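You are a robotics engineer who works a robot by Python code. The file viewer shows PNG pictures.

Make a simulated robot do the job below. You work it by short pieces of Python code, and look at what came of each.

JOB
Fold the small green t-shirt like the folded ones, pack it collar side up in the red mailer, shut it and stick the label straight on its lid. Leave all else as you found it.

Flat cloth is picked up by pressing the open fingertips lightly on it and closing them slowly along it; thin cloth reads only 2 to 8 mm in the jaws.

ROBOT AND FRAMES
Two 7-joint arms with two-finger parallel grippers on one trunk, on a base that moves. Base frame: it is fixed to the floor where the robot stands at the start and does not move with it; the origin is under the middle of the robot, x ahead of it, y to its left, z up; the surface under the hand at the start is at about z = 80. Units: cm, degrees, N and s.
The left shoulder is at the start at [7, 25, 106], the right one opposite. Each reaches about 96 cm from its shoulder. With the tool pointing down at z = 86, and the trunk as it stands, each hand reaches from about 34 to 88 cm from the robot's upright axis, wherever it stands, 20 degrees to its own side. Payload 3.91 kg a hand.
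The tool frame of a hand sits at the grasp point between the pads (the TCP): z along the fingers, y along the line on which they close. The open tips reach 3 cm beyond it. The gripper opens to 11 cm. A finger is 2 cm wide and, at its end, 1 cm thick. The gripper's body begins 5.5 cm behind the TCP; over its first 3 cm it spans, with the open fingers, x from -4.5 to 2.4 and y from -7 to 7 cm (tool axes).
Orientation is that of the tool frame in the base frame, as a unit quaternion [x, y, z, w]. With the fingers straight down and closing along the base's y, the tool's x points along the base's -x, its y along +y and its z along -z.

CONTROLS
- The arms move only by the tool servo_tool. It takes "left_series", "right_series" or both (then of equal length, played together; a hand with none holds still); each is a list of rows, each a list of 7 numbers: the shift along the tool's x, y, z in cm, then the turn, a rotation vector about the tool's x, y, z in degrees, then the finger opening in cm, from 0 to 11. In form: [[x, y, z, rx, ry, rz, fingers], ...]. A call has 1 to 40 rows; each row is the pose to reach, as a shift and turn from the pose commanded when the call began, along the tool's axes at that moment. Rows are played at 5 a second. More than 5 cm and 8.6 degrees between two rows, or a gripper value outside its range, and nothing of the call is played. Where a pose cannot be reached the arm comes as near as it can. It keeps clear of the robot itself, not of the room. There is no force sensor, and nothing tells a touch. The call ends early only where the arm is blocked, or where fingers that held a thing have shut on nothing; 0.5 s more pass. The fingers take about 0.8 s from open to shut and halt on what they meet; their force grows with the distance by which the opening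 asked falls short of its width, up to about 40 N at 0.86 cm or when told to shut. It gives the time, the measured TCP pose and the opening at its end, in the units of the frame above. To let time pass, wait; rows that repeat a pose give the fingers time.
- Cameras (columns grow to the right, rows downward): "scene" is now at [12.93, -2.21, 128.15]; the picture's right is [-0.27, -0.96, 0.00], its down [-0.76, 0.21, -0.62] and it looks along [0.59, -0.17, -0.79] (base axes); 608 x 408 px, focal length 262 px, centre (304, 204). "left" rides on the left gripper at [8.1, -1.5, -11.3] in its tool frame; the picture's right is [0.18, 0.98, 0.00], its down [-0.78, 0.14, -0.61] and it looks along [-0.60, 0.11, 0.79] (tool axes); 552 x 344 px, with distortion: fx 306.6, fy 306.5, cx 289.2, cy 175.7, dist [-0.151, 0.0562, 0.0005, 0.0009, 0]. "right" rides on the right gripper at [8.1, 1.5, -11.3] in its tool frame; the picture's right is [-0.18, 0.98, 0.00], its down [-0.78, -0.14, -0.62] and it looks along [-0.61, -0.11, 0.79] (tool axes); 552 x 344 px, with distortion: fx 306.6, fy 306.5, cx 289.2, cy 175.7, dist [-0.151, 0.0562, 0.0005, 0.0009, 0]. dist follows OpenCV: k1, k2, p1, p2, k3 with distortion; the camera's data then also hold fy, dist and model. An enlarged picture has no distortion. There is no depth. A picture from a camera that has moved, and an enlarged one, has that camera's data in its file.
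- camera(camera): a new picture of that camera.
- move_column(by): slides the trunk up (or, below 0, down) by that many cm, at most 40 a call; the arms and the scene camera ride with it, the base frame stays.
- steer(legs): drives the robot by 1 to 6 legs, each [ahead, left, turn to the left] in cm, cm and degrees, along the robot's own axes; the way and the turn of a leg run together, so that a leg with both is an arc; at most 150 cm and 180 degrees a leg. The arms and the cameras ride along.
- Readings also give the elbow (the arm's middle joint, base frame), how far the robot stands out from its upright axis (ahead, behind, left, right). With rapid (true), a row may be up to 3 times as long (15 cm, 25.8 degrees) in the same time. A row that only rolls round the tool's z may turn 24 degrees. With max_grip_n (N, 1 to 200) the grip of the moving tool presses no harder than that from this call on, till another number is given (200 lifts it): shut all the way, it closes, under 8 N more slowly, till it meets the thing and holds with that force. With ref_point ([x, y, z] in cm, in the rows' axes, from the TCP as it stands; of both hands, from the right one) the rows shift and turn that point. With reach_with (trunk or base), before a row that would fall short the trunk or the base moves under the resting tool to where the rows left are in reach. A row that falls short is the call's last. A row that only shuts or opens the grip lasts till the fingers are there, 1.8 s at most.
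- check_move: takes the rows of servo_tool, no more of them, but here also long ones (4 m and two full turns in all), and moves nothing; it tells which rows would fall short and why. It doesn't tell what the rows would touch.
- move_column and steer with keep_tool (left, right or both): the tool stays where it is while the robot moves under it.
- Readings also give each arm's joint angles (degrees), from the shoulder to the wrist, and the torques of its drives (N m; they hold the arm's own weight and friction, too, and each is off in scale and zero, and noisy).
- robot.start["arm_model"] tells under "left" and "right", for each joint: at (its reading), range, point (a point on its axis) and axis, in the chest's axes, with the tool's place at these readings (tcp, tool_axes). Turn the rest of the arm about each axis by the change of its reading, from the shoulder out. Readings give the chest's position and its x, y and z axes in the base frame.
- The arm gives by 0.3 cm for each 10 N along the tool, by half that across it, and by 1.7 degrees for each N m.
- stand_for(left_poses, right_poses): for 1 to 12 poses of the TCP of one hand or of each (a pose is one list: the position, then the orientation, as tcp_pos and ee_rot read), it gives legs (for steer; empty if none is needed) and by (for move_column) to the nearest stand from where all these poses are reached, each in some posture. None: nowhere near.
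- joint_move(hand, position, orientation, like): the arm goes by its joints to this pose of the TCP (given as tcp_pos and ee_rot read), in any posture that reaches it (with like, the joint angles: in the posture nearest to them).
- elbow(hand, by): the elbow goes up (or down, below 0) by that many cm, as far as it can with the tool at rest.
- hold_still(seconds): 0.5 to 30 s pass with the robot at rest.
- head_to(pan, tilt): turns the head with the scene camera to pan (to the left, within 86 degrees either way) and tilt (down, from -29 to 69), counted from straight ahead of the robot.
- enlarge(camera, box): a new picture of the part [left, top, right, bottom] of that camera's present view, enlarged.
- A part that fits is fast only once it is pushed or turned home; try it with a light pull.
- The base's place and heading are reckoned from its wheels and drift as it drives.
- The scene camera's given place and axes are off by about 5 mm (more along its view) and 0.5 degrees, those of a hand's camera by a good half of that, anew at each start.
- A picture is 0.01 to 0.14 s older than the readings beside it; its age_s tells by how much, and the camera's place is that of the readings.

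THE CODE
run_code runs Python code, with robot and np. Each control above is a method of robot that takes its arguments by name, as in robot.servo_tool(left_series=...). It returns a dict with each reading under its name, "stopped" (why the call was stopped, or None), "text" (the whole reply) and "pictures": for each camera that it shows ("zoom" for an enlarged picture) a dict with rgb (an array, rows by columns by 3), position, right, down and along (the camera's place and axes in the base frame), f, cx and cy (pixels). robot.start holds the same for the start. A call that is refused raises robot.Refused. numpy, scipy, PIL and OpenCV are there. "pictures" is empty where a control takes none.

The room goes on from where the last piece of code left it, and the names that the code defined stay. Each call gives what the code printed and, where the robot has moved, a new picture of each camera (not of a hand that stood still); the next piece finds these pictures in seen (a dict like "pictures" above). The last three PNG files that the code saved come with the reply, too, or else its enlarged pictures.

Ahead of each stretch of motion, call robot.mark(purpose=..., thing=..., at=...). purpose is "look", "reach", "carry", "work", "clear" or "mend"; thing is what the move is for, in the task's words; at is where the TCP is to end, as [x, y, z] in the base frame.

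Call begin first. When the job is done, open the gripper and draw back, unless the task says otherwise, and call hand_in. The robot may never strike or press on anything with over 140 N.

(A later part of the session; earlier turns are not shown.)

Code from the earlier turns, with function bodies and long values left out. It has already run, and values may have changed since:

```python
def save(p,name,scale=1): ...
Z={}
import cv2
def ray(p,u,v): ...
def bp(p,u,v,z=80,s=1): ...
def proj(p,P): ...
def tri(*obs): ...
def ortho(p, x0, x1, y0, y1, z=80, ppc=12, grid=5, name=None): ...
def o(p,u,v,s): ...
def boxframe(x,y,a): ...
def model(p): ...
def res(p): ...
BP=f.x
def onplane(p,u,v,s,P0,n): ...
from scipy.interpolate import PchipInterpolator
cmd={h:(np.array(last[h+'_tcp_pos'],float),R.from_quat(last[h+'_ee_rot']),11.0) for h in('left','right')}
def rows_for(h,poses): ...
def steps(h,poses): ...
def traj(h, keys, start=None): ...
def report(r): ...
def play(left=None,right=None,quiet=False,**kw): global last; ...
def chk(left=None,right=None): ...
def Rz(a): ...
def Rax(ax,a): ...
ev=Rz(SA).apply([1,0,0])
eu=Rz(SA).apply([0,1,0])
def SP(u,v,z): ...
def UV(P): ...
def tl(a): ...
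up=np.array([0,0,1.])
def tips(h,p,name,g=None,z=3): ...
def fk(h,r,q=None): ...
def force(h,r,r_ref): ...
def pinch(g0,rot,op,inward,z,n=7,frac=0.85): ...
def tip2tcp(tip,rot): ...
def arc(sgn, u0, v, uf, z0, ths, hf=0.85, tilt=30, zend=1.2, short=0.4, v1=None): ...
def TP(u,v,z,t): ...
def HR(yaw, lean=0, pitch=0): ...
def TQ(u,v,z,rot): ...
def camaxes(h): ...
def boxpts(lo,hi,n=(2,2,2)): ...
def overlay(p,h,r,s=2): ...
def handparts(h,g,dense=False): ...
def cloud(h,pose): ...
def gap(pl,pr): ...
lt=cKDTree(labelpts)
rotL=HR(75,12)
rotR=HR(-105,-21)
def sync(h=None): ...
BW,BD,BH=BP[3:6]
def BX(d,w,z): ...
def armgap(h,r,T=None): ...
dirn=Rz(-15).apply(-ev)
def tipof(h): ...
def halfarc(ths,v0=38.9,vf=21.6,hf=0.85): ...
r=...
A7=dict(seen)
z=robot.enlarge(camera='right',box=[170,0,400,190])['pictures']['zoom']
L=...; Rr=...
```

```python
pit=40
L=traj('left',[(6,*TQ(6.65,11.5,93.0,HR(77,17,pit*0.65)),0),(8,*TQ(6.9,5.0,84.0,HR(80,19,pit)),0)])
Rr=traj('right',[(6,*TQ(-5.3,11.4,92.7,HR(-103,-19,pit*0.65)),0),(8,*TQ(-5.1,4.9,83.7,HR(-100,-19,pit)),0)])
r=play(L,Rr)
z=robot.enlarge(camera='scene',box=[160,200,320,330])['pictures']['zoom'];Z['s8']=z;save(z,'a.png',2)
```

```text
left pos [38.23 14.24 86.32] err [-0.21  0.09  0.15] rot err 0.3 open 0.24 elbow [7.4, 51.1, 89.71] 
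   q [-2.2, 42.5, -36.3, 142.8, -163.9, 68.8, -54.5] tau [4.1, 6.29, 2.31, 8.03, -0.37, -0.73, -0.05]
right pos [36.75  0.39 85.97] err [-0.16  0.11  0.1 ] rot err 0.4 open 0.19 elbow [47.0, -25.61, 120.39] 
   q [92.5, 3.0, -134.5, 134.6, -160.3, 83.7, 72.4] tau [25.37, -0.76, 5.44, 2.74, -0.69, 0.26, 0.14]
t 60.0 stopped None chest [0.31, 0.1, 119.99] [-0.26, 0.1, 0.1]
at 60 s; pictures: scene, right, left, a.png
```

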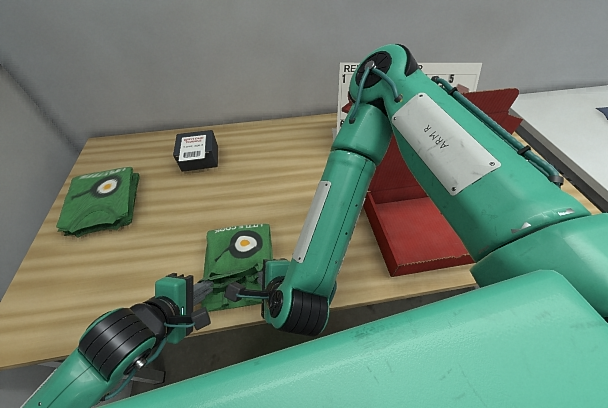

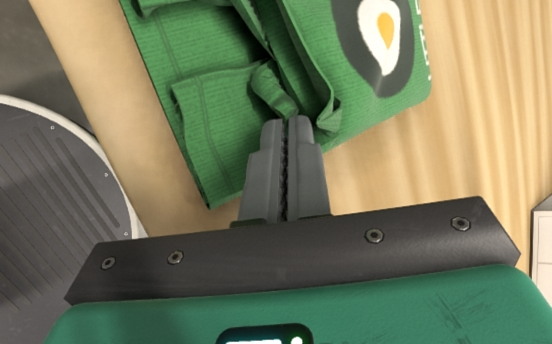

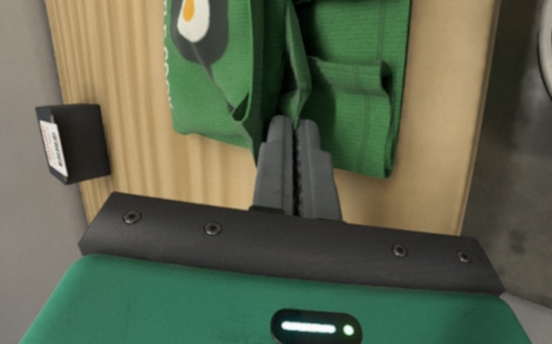

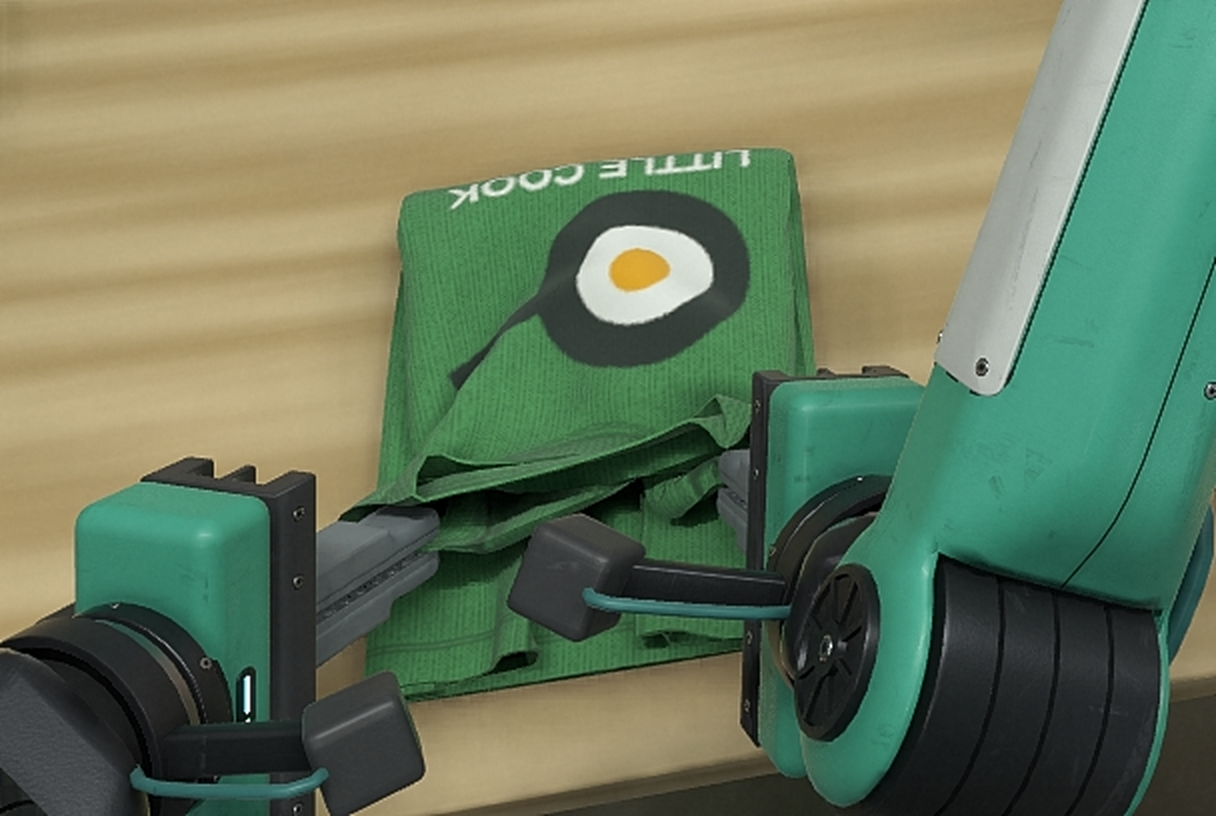

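```python
A8=dict(seen);z=Z['s8']
for zz in(81.5,82.2):print(UV(bp(z,402,195,zz,2)),UV(bp(z,792,150,zz,2)))
X,e=tri(o(z,402,197,2),(A8['left'],175,131));print(UV(X),X[2],e)
X,e=tri(o(z,792,152,2),(A8['right'],430,94));print(UV(X),X[2],e)
X,e=tri(o(z,428,457,2),(A8['left'],232,113));print('neckL',UV(X),X[2],e)
X,e=tri(o(z,717,396,2),(A8['right'],341,108));print('neckR',UV(X),X[2],e)
print('hem',UV(bp(A8['right'],211,209,80.5)),UV(bp(A8['left'],387,177,81)))
zz=robot.enlarge(camera='left',box=[150,0,420,200])['pictures']['zoom'];save(zz,'b.png',1.8)
zz=robot.enlarge(camera='right',box=[150,0,450,220])['pictures']['zoom'];save(zz,'c.png',1.8)
```

```text
[ 8.7  21.59] [-8.2  21.11]
[ 8.48 21.11] [-8.23 20.63]
[ 9.06 21.7 ] 81.26894809025724 [0.28, 0.28]
[-7.95 21.64] 80.77977078868783 [0.23, 0.23]
neckL [5.81 6.87] 86.21429892484845 [0.17, 0.17]
neckR [-4.72  8.07] 84.66796814790631 [0.21, 0.21]
hem [-7.83 -0.1 ] [9.36 0.35]
at 60 s; pictures: b.png, c.png
```

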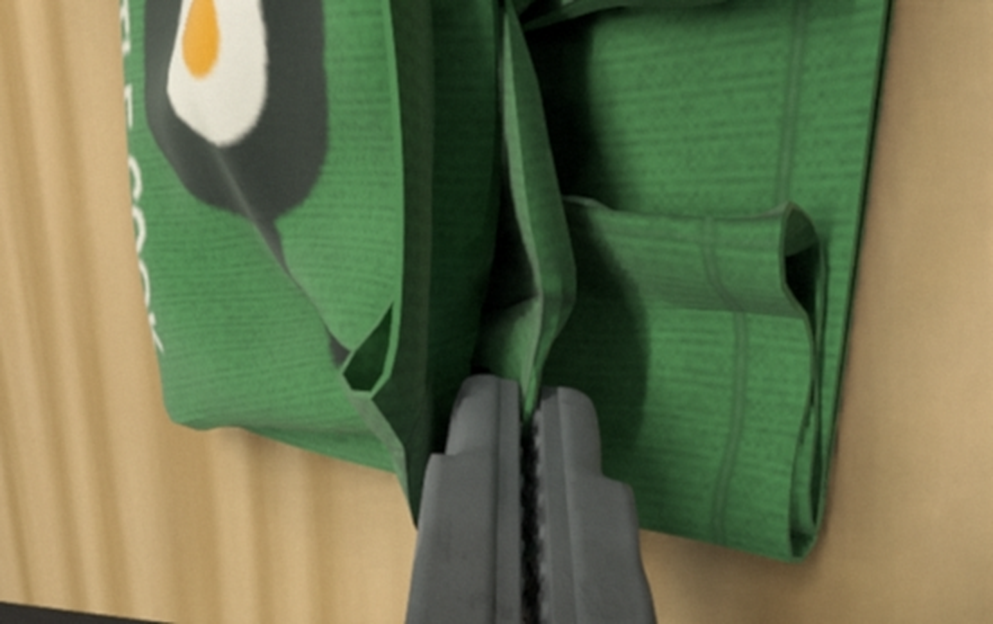

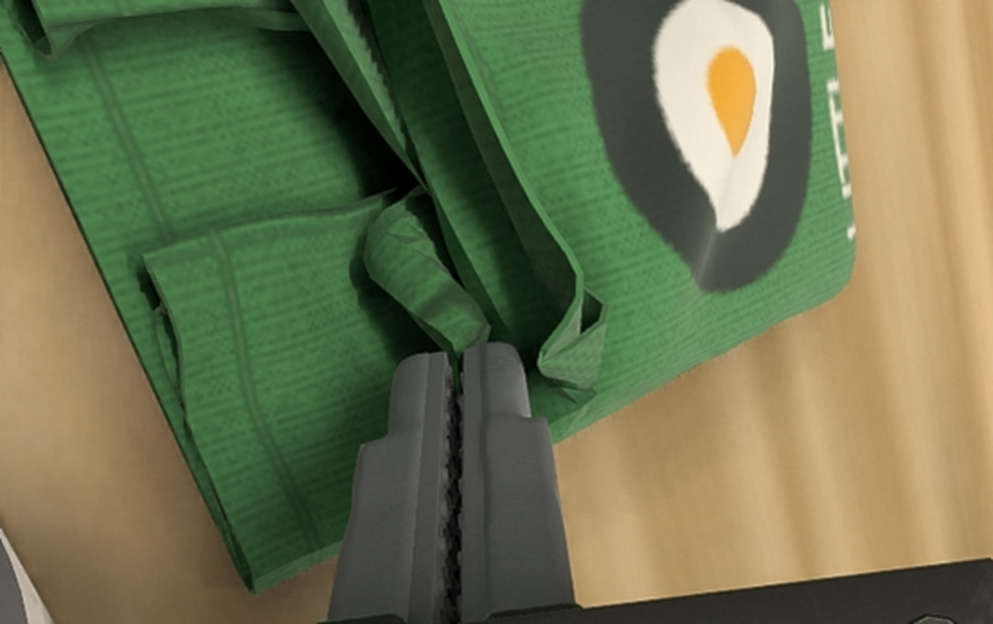

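```python
robot.mark(purpose='clear',thing='small green t-shirt: let go of the shoulders',at=list(map(float,SP(9,0,89))))
L=traj('left',[(2,*TQ(6.9,4.5,83.6,HR(80,19,39)),0),(3,*TQ(6.9,3.6,83.5,HR(80,19,36)),1.7),(6,*TQ(7.3,-1.2,83.6,HR(80,19,18)),1.7),(3,*TQ(8.8,-2.2,86,HR(80,19,12)),1.7)])
Rr=traj('right',[(2,*TQ(-5.1,4.3,83.3,HR(-100,-19,39)),0),(3,*TQ(-5.1,3.4,83.2,HR(-100,-19,36)),1.7),(6,*TQ(-5.5,-1.3,83.3,HR(-100,-19,18)),1.7),(3,*TQ(-7.0,-2.3,86,HR(-100,-19,12)),1.7)])
c=robot.check_move(left_series=rows_for('left',L),right_series=rows_for('right',Rr));print(c['text'])
if 'every row' in c['text']:
    r=play(L,Rr)
    z=robot.enlarge(camera='scene',box=[160,200,320,330])['pictures']['zoom'];Z['s9']=z;save(z,'a.png',2)
```

```text
left hand would fall short: row 8, 9, 10, 11, 12, 13, 14 (row 8: joint 4 at its end (1 is at the shoulder); short by 1.0 cm and 3.0 degrees; the last pose is in reach with the trunk moved by 5.0 cm; with reach_with the robot looks for a place from which the rows are in reach)
at 60 s; pictures: scene
```

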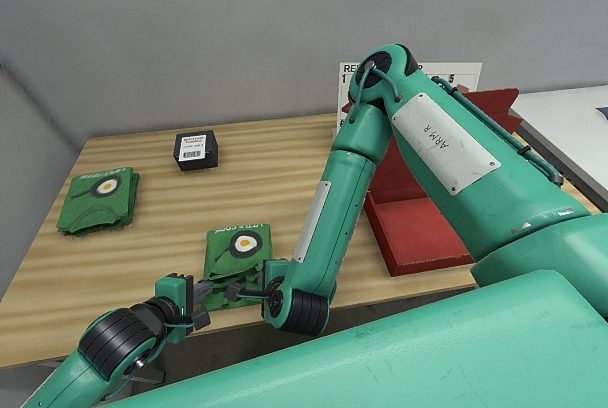

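```python
robot.mark(purpose='look',thing='floor to the right, on the way to the red mailer',at=list(map(float,cmd['right'][0])))
r=robot.head_to(pan=-80,tilt=55);last=r
p=robot.camera(camera='scene')['pictures']['scene'];save(p,'a.png',2);Z['floor']=p
```

```text
at 62 s; pictures: scene, a.png
```

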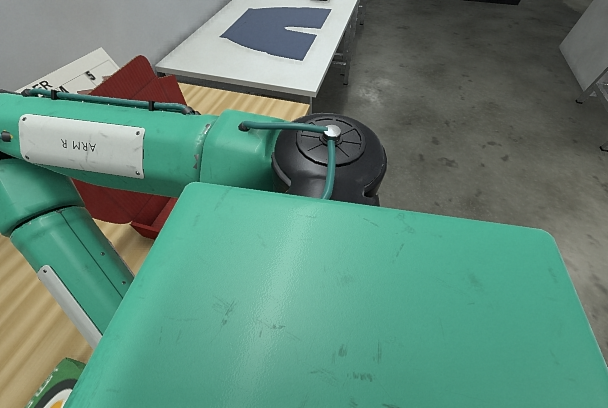

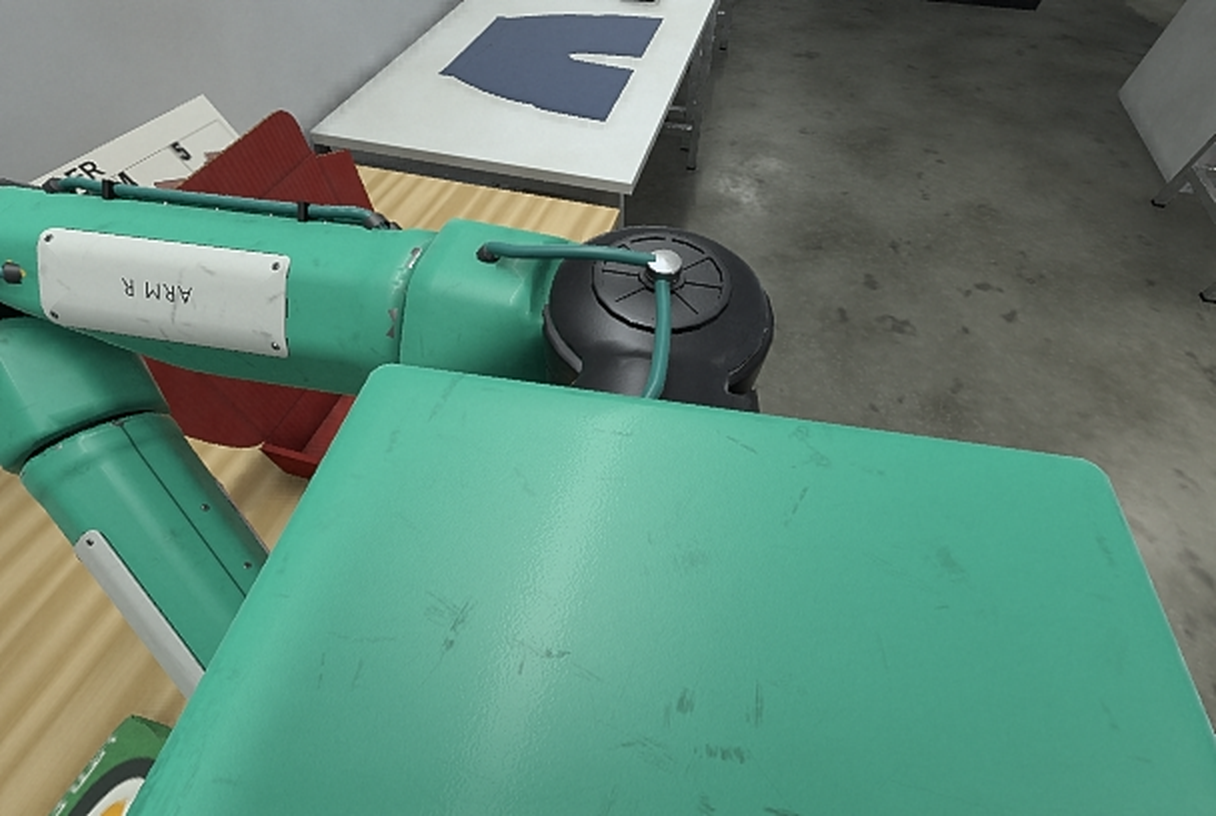

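```python
robot.mark(purpose='clear',thing='small green t-shirt: let go of the shoulders',at=list(map(float,SP(8,-4,86))))
r=robot.head_to(pan=-5,tilt=55);last=r
r=play(L[:5],Rr[:5],quiet=True)
r=robot.steer(legs=[[-6.5,0.6,0]]);last=r;sync();report(r)
z=robot.enlarge(camera='scene',box=[190,160,390,310])['pictures']['zoom'];Z['s9']=z;save(z,'a.png',2)
```

```text
left pos [30.67 14.95 85.89] err [0. 0. 0.] rot err 0.0 open 1.73 elbow [1.22, 51.9, 89.8] 
   q [-1.8, 42.8, -36.6, 143.4, -161.0, 71.9, -53.6] tau [5.14, 5.91, 2.08, 7.99, -0.3, -0.56, -0.15]
right pos [29.02  1.05 85.57] err [0. 0. 0.] rot err 0.0 open 1.76 elbow [40.6, -25.48, 119.91] 
   q [91.8, 3.6, -133.6, 135.3, -158.7, 81.6, 72.0] tau [26.37, -0.52, 6.07, 3.82, -0.59, 0.37, 0.1]
t 67.8 stopped None chest [-6.12, 0.71, 119.96] [-6.38, 0.65, -0.1]
at 68 s; pictures: scene, right, left, a.png
```

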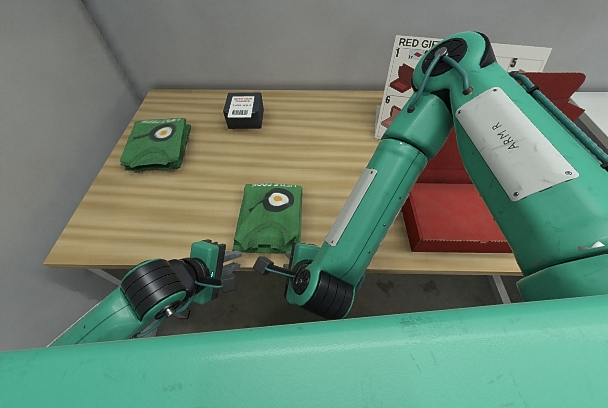

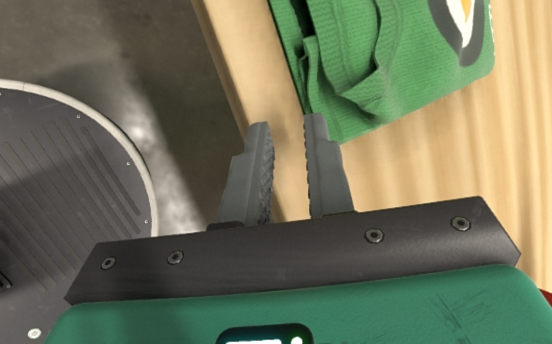

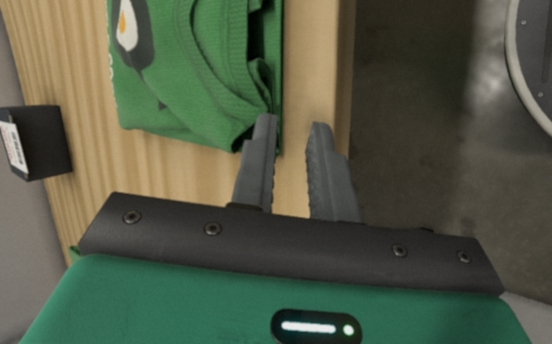

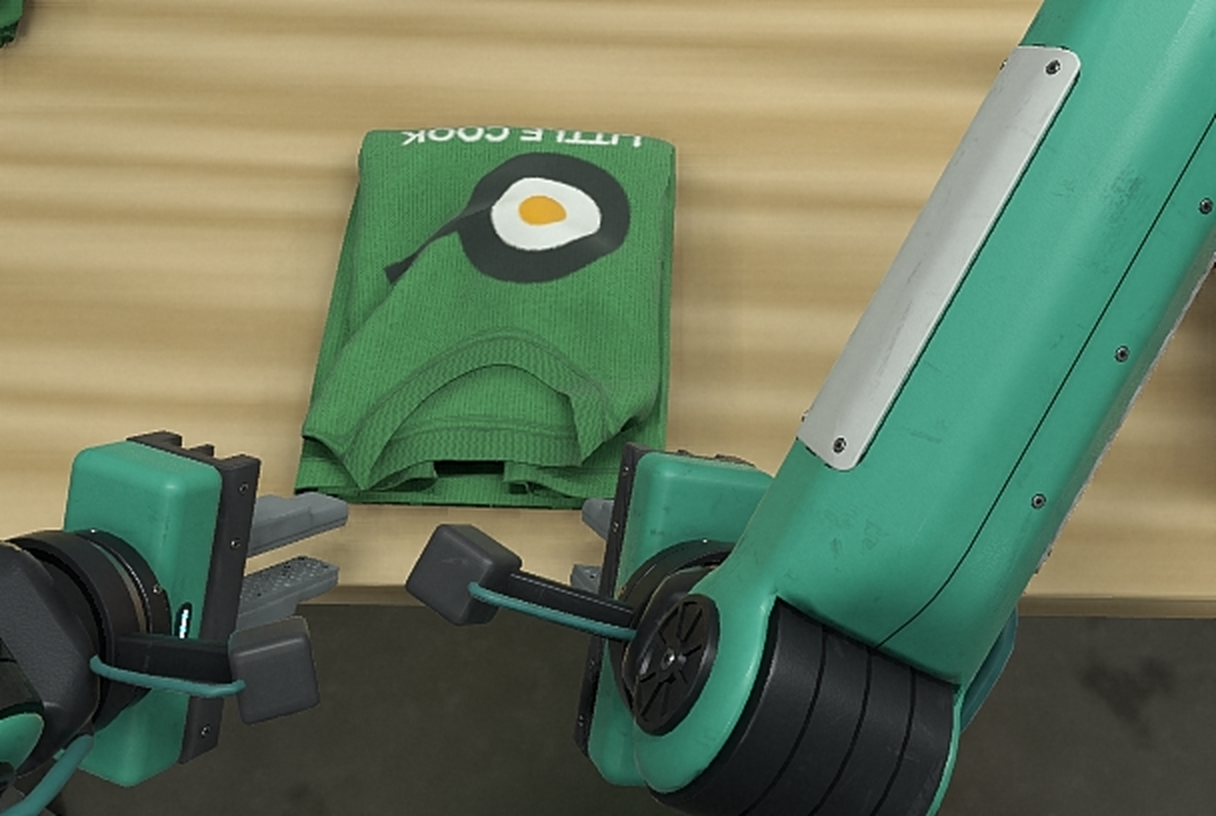

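```python
A9=dict(seen);z=Z['s9']
for n,(u,v,h) in dict(farL=(365,131,81.8),farR=(676,140,81.8),hemL=(294,495,80.4),neckL=(358,487,81.3),neckR=(583,464,81.6),shR=(660,400,81.5)).items():print(n,UV(bp(z,u,v,h,2)))
robot.mark(purpose='reach',thing='folded t-shirt, both corners of its folded end',at=list(map(float,SP(7.5,19.5,84))))
rotL=HR(76,15,-8);rotR=HR(-104,-16,-8)
L=traj('left',[(6,*TQ(7.6,4,87.5,HR(79,18,22)),3),(9,*TQ(7.0,18,87,HR(76,16,-4)),4.8)])
Rr=traj('right',[(6,*TQ(-6.3,4,87.5,HR(-101,-18,22)),3),(9,*TQ(-6.6,18,87,HR(-104,-17,-4)),4.8)])
print(steps('left',L),min(gap(a,b)[0] for a,b in zip(L,Rr)));chk(L,Rr)
r=play(L,Rr)
```

```text
farL [ 8.64 21.34]
farR [-8.21 21.02]
hemL [9.2  0.61]
neckL [6.05 0.65]
neckR [-4.28  1.85]
shR [-7.76  5.32]
(np.float64(2.1080612151271203), np.float64(3.4939300212514377)) 2.52
every row is in reach
left pos [53.31 12.47 89.94] err [-0.07 -0.09  0.06] rot err 0.3 open 4.75 elbow [29.11, 42.02, 97.21] 
   q [49.3, 26.4, -47.3, 93.2, -112.2, 101.2, -59.0] tau [20.45, 2.14, 5.9, 5.42, 0.17, -0.25, -0.13]
right pos [51.87 -2.64 89.93] err [0.06 0.02 0.07] rot err 0.2 open 4.75 elbow [37.79, -38.19, 124.88] 
   q [99.0, 22.7, -120.2, 94.5, -71.8, 48.1, -8.2] tau [34.58, -1.64, 9.93, -1.86, 0.07, -0.29, 0.03]
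t 71.8 stopped None chest [-5.93, 0.63, 119.92] [-6.37, 0.65, -0.1]
at 72 s; pictures: scene, right, left
```

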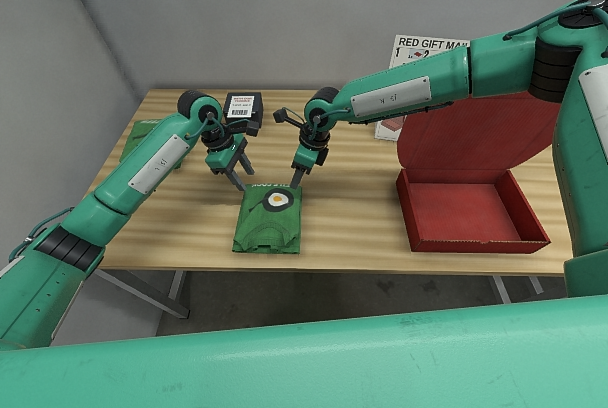

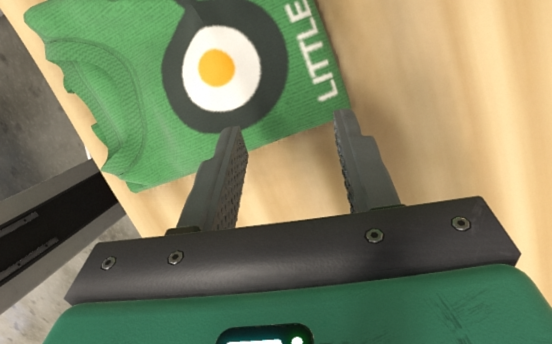

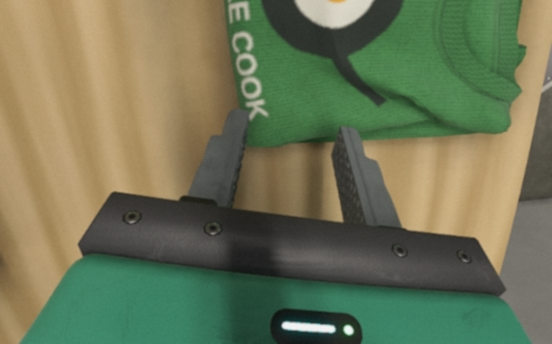

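```python
A10=dict(seen);a=A10['right'];b=A10['left']
for zz in(80.6,81.3):print('R',UV(bp(a,310,0,zz)),UV(bp(a,350,104,zz)),UV(bp(a,250,150,zz)),'L',UV(bp(b,223,0,zz+.5)),UV(bp(b,238,100,zz+.5)),UV(bp(b,250,146,zz+.5)),UV(bp(b,330,142,zz+.5)))
def pair(c_u,c_v,z,ang,leanL,leanR,pitch=0,sep=12.4,g=0,dz=0.3):
    # both hands as one: turned by ang about up through the point between the tips
    c=SP(c_u,c_v,z);Q=Rz(ang)
    rl=Q*HR(76,leanL,pitch);rr=Q*HR(-104,-leanR,pitch)
    return (tip2tcp(c+Q.apply(eu)*sep/2+up*dz,rl),rl,g),(tip2tcp(c-Q.apply(eu)*sep/2,rr),rr,g)
def pairtraj(keys,start):
    T=np.cumsum([0]+[k[0] for k in keys]);Y=np.array([start]+[k[1] for k in keys],float)
    from scipy.interpolate import CubicHermiteSpline
    D=PchipInterpolator(T,Y).derivative()(T) if len(T)>2 else np.zeros_like(Y)
    D[0]=0.3*(Y[1]-Y[0])/(T[1]-T[0]);D[-1]=0.2*(Y[-1]-Y[-2])/(T[-1]-T[-2])
    y=CubicHermiteSpline(T,Y,D)(np.arange(1,T[-1]+1));P=[pair(*k) for k in y]
    return [p[0] for p in P],[p[1] for p in P]
L,Rr=pairtraj([(6,[0.4,14,89,0,15,16,0]),(8,[0.4,9,102,-10,13,18,0]),(16,[-4,11,108,-90,-4,34,0])],[0.4,18,81,0,15,16,-8])
print(min(gap(a,b)[0] for a,b in zip(L,Rr)));chk(L,Rr)
```

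```text
R [-0.02 21.13] [-7.46 21.17] [-8.08 12.69] L [-0.81 21.53] [ 5.82 21.23] [ 9.26 20.72] [ 9.4  14.75]
R [-0.13 21.18] [-7.34 21.22] [-7.94 13.  ] L [-0.68 21.43] [ 5.73 21.14] [ 9.06 20.65] [ 9.2  14.87]
1.95
every row is in reach
at 72 s; pictures: scene
```

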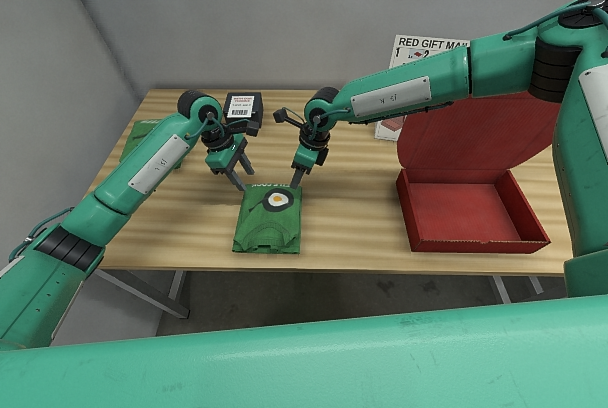

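```python
ref=last
L=traj('left',[(5,*TQ(6.4,19.6,83.3,rotL),4.8),(5,*TQ(6.4,19.6,80.85,rotL),4.8)])
Rr=traj('right',[(5,*TQ(-6.0,19.6,83.0,rotR),4.8),(5,*TQ(-6.0,19.6,80.5,rotR),4.8)])
print(min(gap(a,b)[0] for a,b in zip(L,Rr)))
r=play(L,Rr);print(force('left',r,ref),force('right',r,ref))
for h in('left','right'):
    z=robot.enlarge(camera=h,box=[170,50,410,210])['pictures']['zoom'];save(z,h+'.png',1.5)
```

```text
2.65
left pos [55.07 11.73 83.88] err [-0.04  0.    0.16] rot err 0.2 open 4.75 elbow [29.68, 39.8, 96.41] 
   q [49.1, 23.0, -51.1, 82.6, -113.7, 98.1, -63.6] tau [20.81, 0.72, 5.25, 4.78, 0.08, -0.03, -0.23]
right pos [53.69 -2.23 83.6 ] err [ 0.03 -0.03  0.24] rot err 0.3 open 4.75 elbow [38.9, -35.89, 119.49] 
   q [90.8, 19.2, -119.2, 83.9, -69.1, 49.8, -15.2] tau [33.09, -1.97, 7.58, -0.89, 0.04, -0.27, 0.04]
t 74.1 stopped None chest [-6.0, 0.6, 119.96] [-6.37, 0.65, -0.1]
[-2.05  2.29  1.53] [1.94 0.91 2.59]
at 74 s; pictures: scene, right, left, left.png, right.png
```

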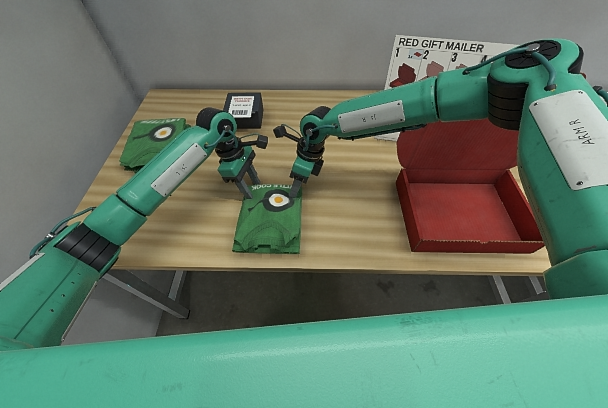

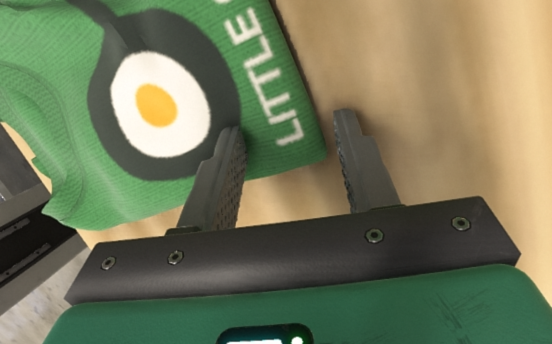

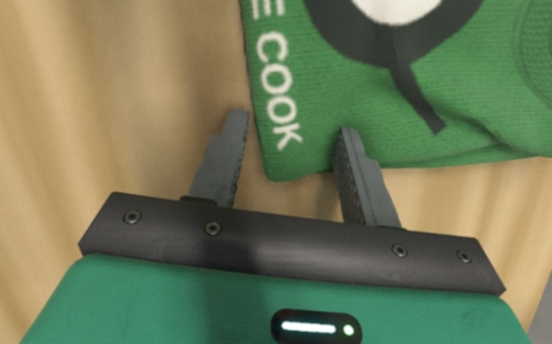

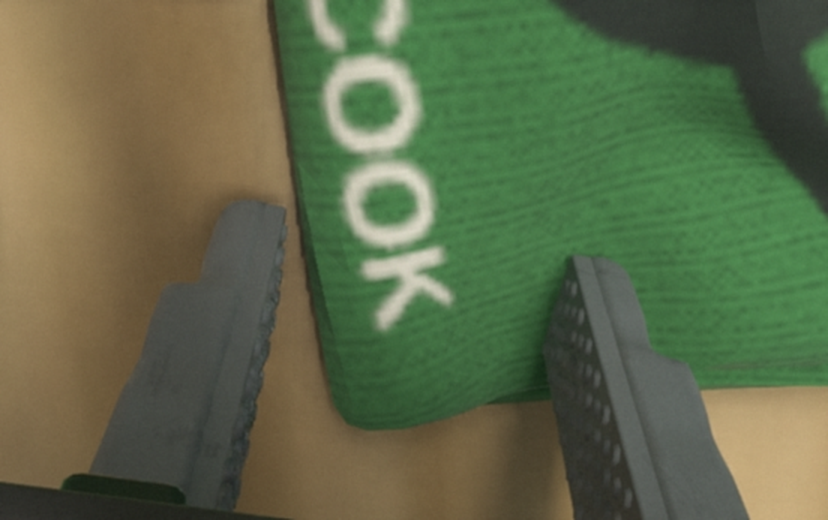

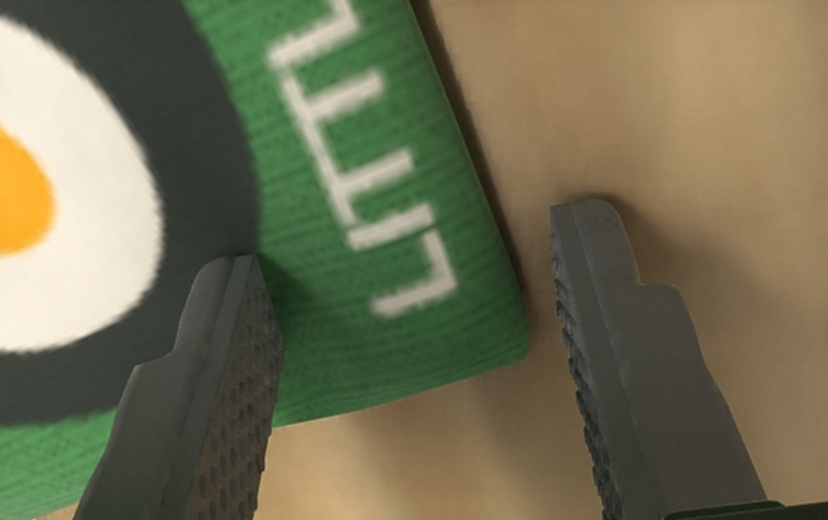

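```python
robot.mark(purpose='carry',thing='folded t-shirt into the red mailer',at=list(map(float,BX(17,-7,86))))
dirn=Rz(-14).apply(-ev)
def pinch2(h,op,dz0,dz1,n=8,gmin=1.0):
    p0,rot,_=cmd[h];out=[]
    for k in range(1,n+1):
        g=op*(1-k/n);out.append((p0+dirn*0.95*(op-max(g,gmin))/2-up*(dz0+(dz1-dz0)*k/n),rot,g))
    return out+[out[-1]]
r=play(pinch2('left',4.8,0.2,0.5),pinch2('right',4.8,0.15,0.4));print(force('left',r,ref),force('right',r,ref))
print(UV(tipof('left')),UV(tipof('right')),tipof('left')[2],tipof('right')[2])
for h in('left','right'):
    z=robot.enlarge(camera=h,box=[170,50,410,210])['pictures']['zoom'];save(z,h+'.png',1.5)
```

```text
left pos [53.55 12.24 83.9 ] err [ 0.14 -0.1   0.68] rot err 0.5 open 0.89 elbow [28.5, 40.79, 95.7] 
   q [46.9, 24.4, -49.9, 86.3, -114.2, 98.3, -62.6] tau [13.63, 3.29, 1.77, 2.69, -0.09, 0.75, -0.18]
right pos [52.17 -1.58 83.49] err [0.2  0.01 0.53] rot err 0.7 open 0.89 elbow [38.88, -36.02, 119.79] 
   q [91.1, 19.3, -119.9, 86.6, -70.6, 48.0, -12.3] tau [27.02, -0.92, 3.86, 0.3, -0.07, 0.51, 0.04]
t 80.8 stopped None chest [-6.07, 0.6, 120.03] [-6.37, 0.65, -0.1]
[ 2.83 -0.83 11.28] [ 4.94  3.27 11.2 ]
[ 6.84 17.85] [-5.56 17.85] 80.35 80.09999999999998
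at 81 s; pictures: scene, right, left, left.png, right.png
```

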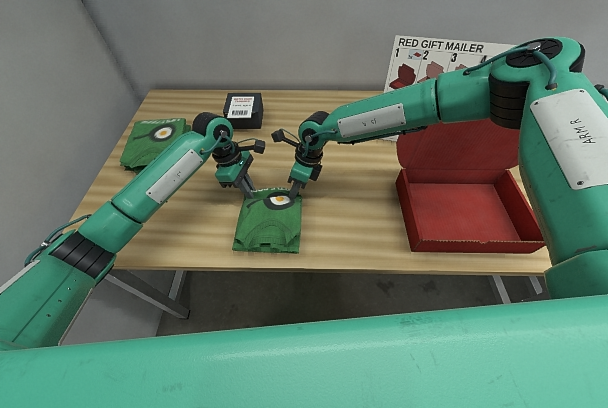

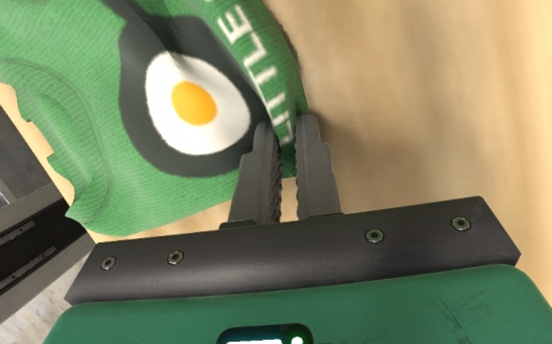

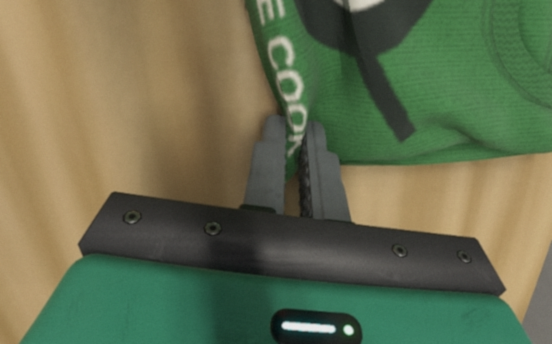

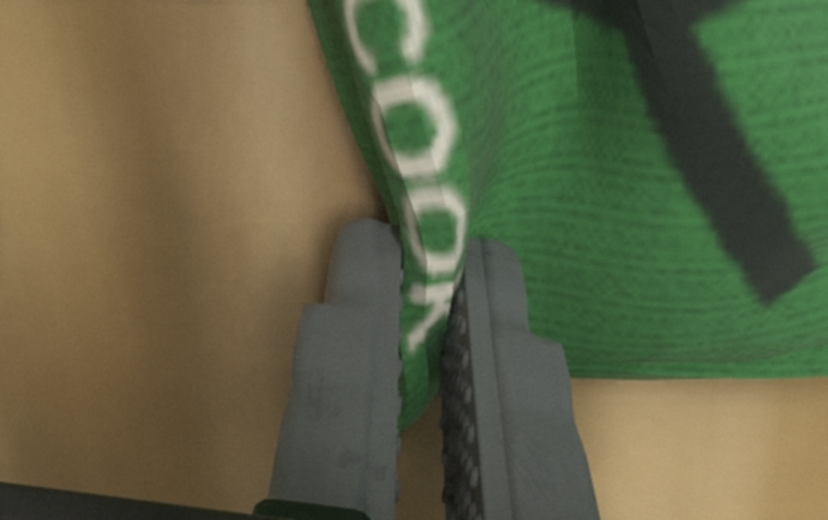

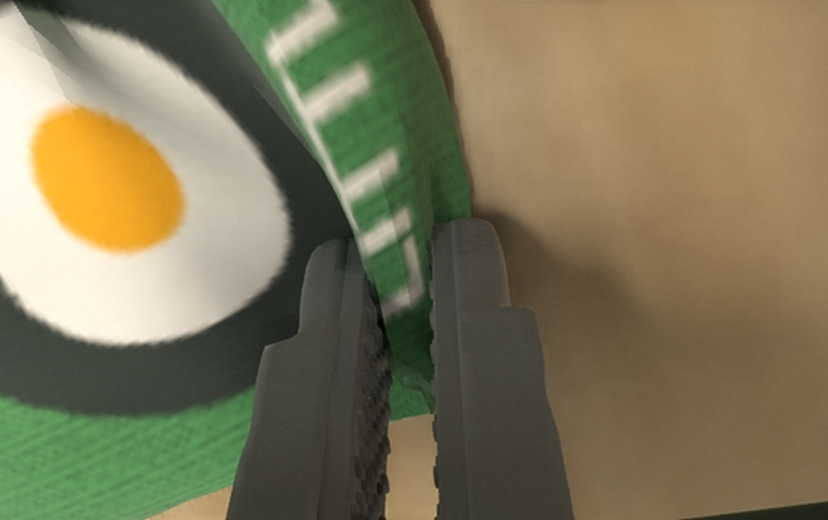

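```python
st=[0.64,17.85,80.3,0,15,16,-8]
PS=[0.64,8,104,0,13,18,0]
L,Rr=pairtraj([(4,[0.64,17.2,84,0,15,16,-6]),(7,[0.64,12.0,94,0,14,17,-2]),(7,PS)],st)
print(steps('left',L),min(gap(a,b)[0] for a,b in zip(L,Rr)));chk(L,Rr)
r=play(L,Rr)
z=robot.enlarge(camera='scene',box=[150,130,370,290])['pictures']['zoom'];Z['s11']=z;save(z,'a.png',2)
```

```text
(np.float64(1.9485678595052522), np.float64(0.6528804916017147)) 2.54
every row is in reach
left pos [ 43.16  13.39 107.27] err [-0.04  0.09  0.05] rot err 0.4 open 0.78 elbow [31.31, 50.0, 112.19] 
   q [73.9, 40.0, -60.7, 117.2, -88.2, 99.7, -35.1] tau [19.45, 1.91, 7.16, 0.97, 0.07, 0.02, -0.17]
right pos [ 41.8   -0.59 106.82] err [ 0.04  0.04 -0.03] rot err 0.1 open 0.84 elbow [32.99, -40.72, 136.9] 
   q [118.8, 26.7, -114.4, 116.0, -69.1, 52.3, 9.4] tau [28.75, -1.68, 8.72, -3.98, -0.08, -0.13, 0.06]
t 84.9 stopped None chest [-5.98, 0.65, 119.99] [-6.38, 0.65, -0.1]
at 85 s; pictures: scene, right, left, a.png
```

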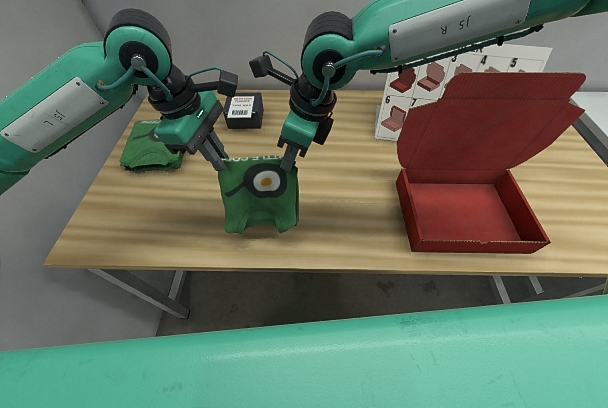

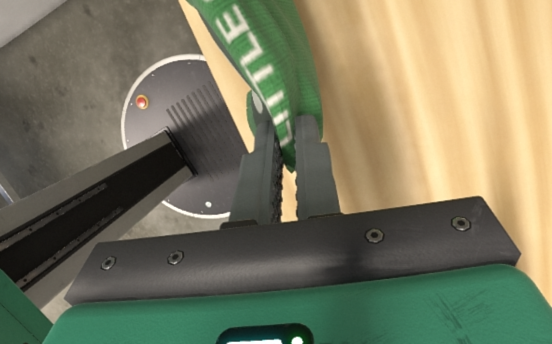

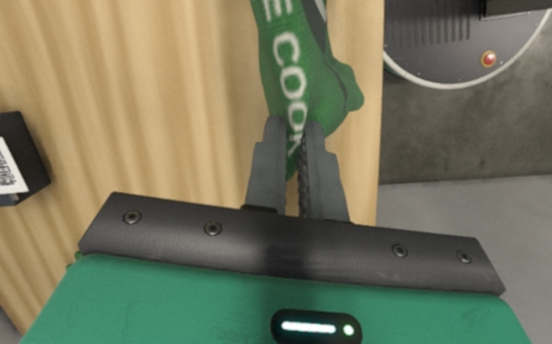

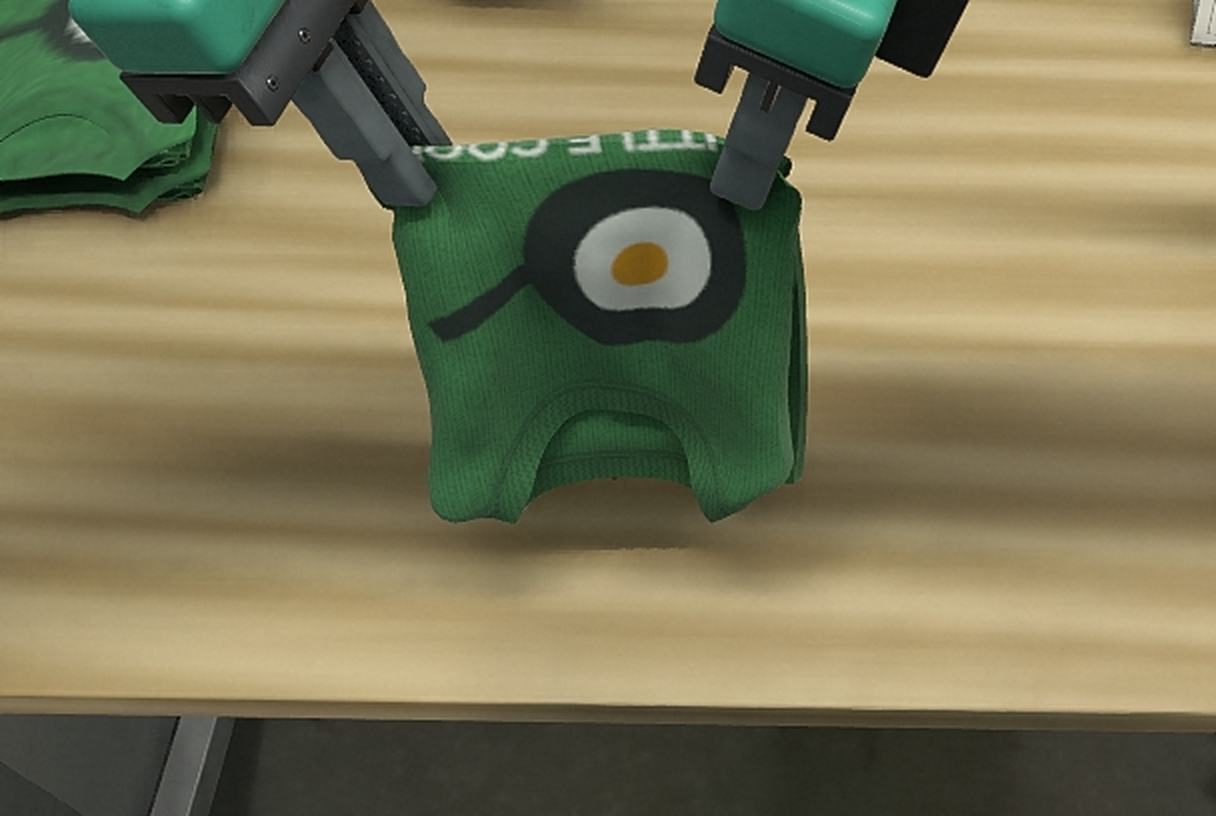

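```python
A11=dict(seen);z=Z['s11']
for v in(5,6.5,8):
    print(v,[ (lambda X:(UV(X),round(X[2],1)))(onplane(z,u_,v_,2,SP(0,v,0),ev)) for u_,v_ in((515,522),(713,520))])
X,e=tri(o(z,440,518,2),(A11['left'],361,103));print(UV(X),X[2],e)
print('box',UV(BX(0,BW/2,80)),UV(BX(BD,0,80)))
PS2=[1.0,13.0,108.5,-84,-3,33,0]
L,Rr=pairtraj([(16,PS2)],PS)
print(steps('left',L),steps('right',Rr),min(gap(a,b)[0] for a,b in zip(L,Rr)));chk(L,Rr)
```

```text
5 [(array([7.01, 5.  ]), np.float64(82.4)), (array([-3.,  5.]), np.float64(82.9))]
6.5 [(array([7.78, 6.5 ]), np.float64(79.7)), (array([-2.7,  6.5]), np.float64(80.2))]
8 [(array([8.55, 8.  ]), np.float64(76.9)), (array([-2.4,  8. ]), np.float64(77.5))]
[8.47 1.18] 89.72766566388026 [0.14, 0.14]
box [-36.45   1.4 ] [-51.68  24.01]
(np.float64(1.2220017414949567), np.float64(7.333752908742297)) (np.float64(0.832391670454509), np.float64(7.318210098714248)) 1.92
every row is in reach
at 86 s; pictures: scene
```

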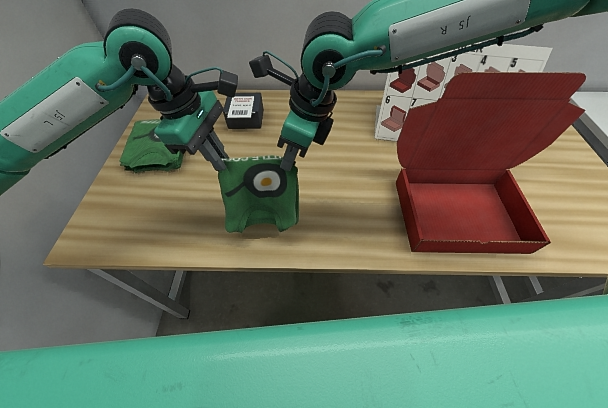

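```python
r=play(L,Rr)
x0,y0,h0=last['robot x, y, heading']
tgt=ev*(-10)+eu*(-30)
d=Rz(-(h0+(-5.85-h0)/2)).apply(tgt-np.array([x0,y0,0]));print(d)
if min(r['left_opening'],r['right_opening'])>0.4:
    r=robot.steer(legs=[[float(d[0]),float(d[1]),float(-5.85-h0)]]);last=r;sync();report(r)
    print(UV(tipof('left')),UV(tipof('right')))
```

```text
left pos [ 53.5    6.35 111.85] err [-0.05  0.04  0.05] rot err 0.1 open 0.76 elbow [37.98, 39.59, 123.08] 
   q [94.1, 23.3, -79.2, 92.8, -88.7, 101.2, -124.0] tau [23.45, -0.42, 8.36, -0.22, -0.26, -0.11, -0.12]
right pos [ 39.66   6.37 111.06] err [-0.01  0.08  0.04] rot err 0.3 open 0.81 elbow [27.2, -22.89, 149.9] 
   q [139.6, 0.3, -118.7, 119.4, -88.6, 57.5, 128.2] tau [23.59, 6.57, 5.5, -5.17, -0.34, 0.19, 0.04]
t 90.4 stopped None chest [-5.97, 0.68, 120.01] [-6.37, 0.65, -0.1]
[ -5.12 -29.77   0.  ]
left pos [ 47.09 -28.96 111.82] err [0. 0. 0.] rot err 0.0 open 0.76 elbow [34.89, 5.61, 123.07] 
   q [94.1, 23.2, -79.2, 92.7, -88.7, 101.2, -124.0] tau [23.4, -0.74, 9.17, -0.36, -0.31, -0.07, -0.16]
right pos [ 33.28 -27.6  111.  ] err [0. 0. 0.] rot err 0.0 open 0.81 elbow [17.99, -55.59, 149.9] 
   q [139.5, 0.5, -118.7, 119.6, -88.8, 57.3, 128.3] tau [22.82, 5.68, 5.54, -5.82, -0.37, 0.19, 0.11]
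t 93.3 stopped None chest [-12.67, -28.63, 120.02] [-13.31, -28.89, -5.6]
[-34.11  16.37] [-34.18   3.96]
at 94 s; pictures: scene, right, left
```

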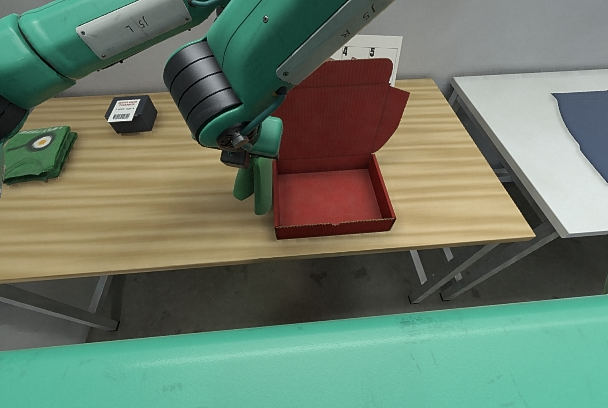

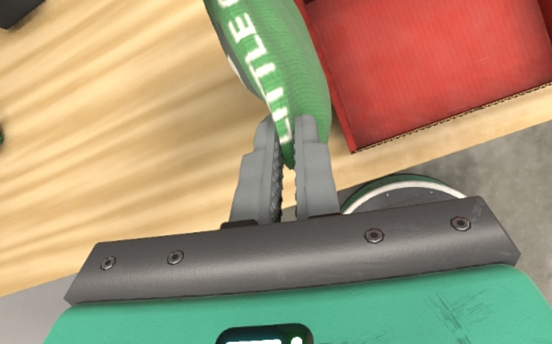

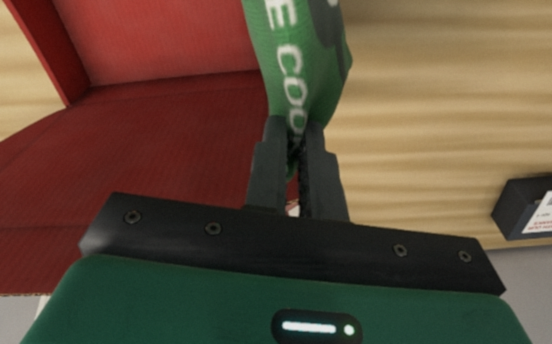

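```python
A12=dict(seen)
z=robot.enlarge(camera='scene',box=[220,130,410,255])['pictures']['zoom'];Z['b12']=z
im=cv2.resize(z['rgb'],None,fx=2,fy=2,interpolation=cv2.INTER_CUBIC)
for k,P in model(BP).items():
    u=proj(z,P)[0]*2;cv2.circle(im,(int(u[0]),int(u[1])),4,(0,255,255),1);print(k,u)
save(im,'a.png')
z=robot.enlarge(camera='scene',box=[270,40,430,170])['pictures']['zoom'];Z['lid12']=z
im=cv2.resize(z['rgb'],None,fx=2,fy=2,interpolation=cv2.INTER_CUBIC)
for k,P in model(BP).items():
    u=proj(z,P)[0]*2;cv2.circle(im,(int(u[0]),int(u[1])),4,(0,255,255),1)
save(im,'b.png')
print(proj(A12['right'],model(BP)['FLt']),proj(A12['left'],model(BP)['BRt']))
```

```text
FLb [371.86 706.23]
FRb [1099.67  651.51]
BLb [358.85 291.75]
FLt [358.32 628.45]
FRt [1145.18  571.1 ]
BLt [346.69 198.58]
BRt [1003.91  158.93]
LL [ 320.08 -259.8 ]
LR [1112.96 -296.99]
[[353.25 147.97]] [[ 57.46 106.27]]
at 97 s; pictures: a.png, b.png
```

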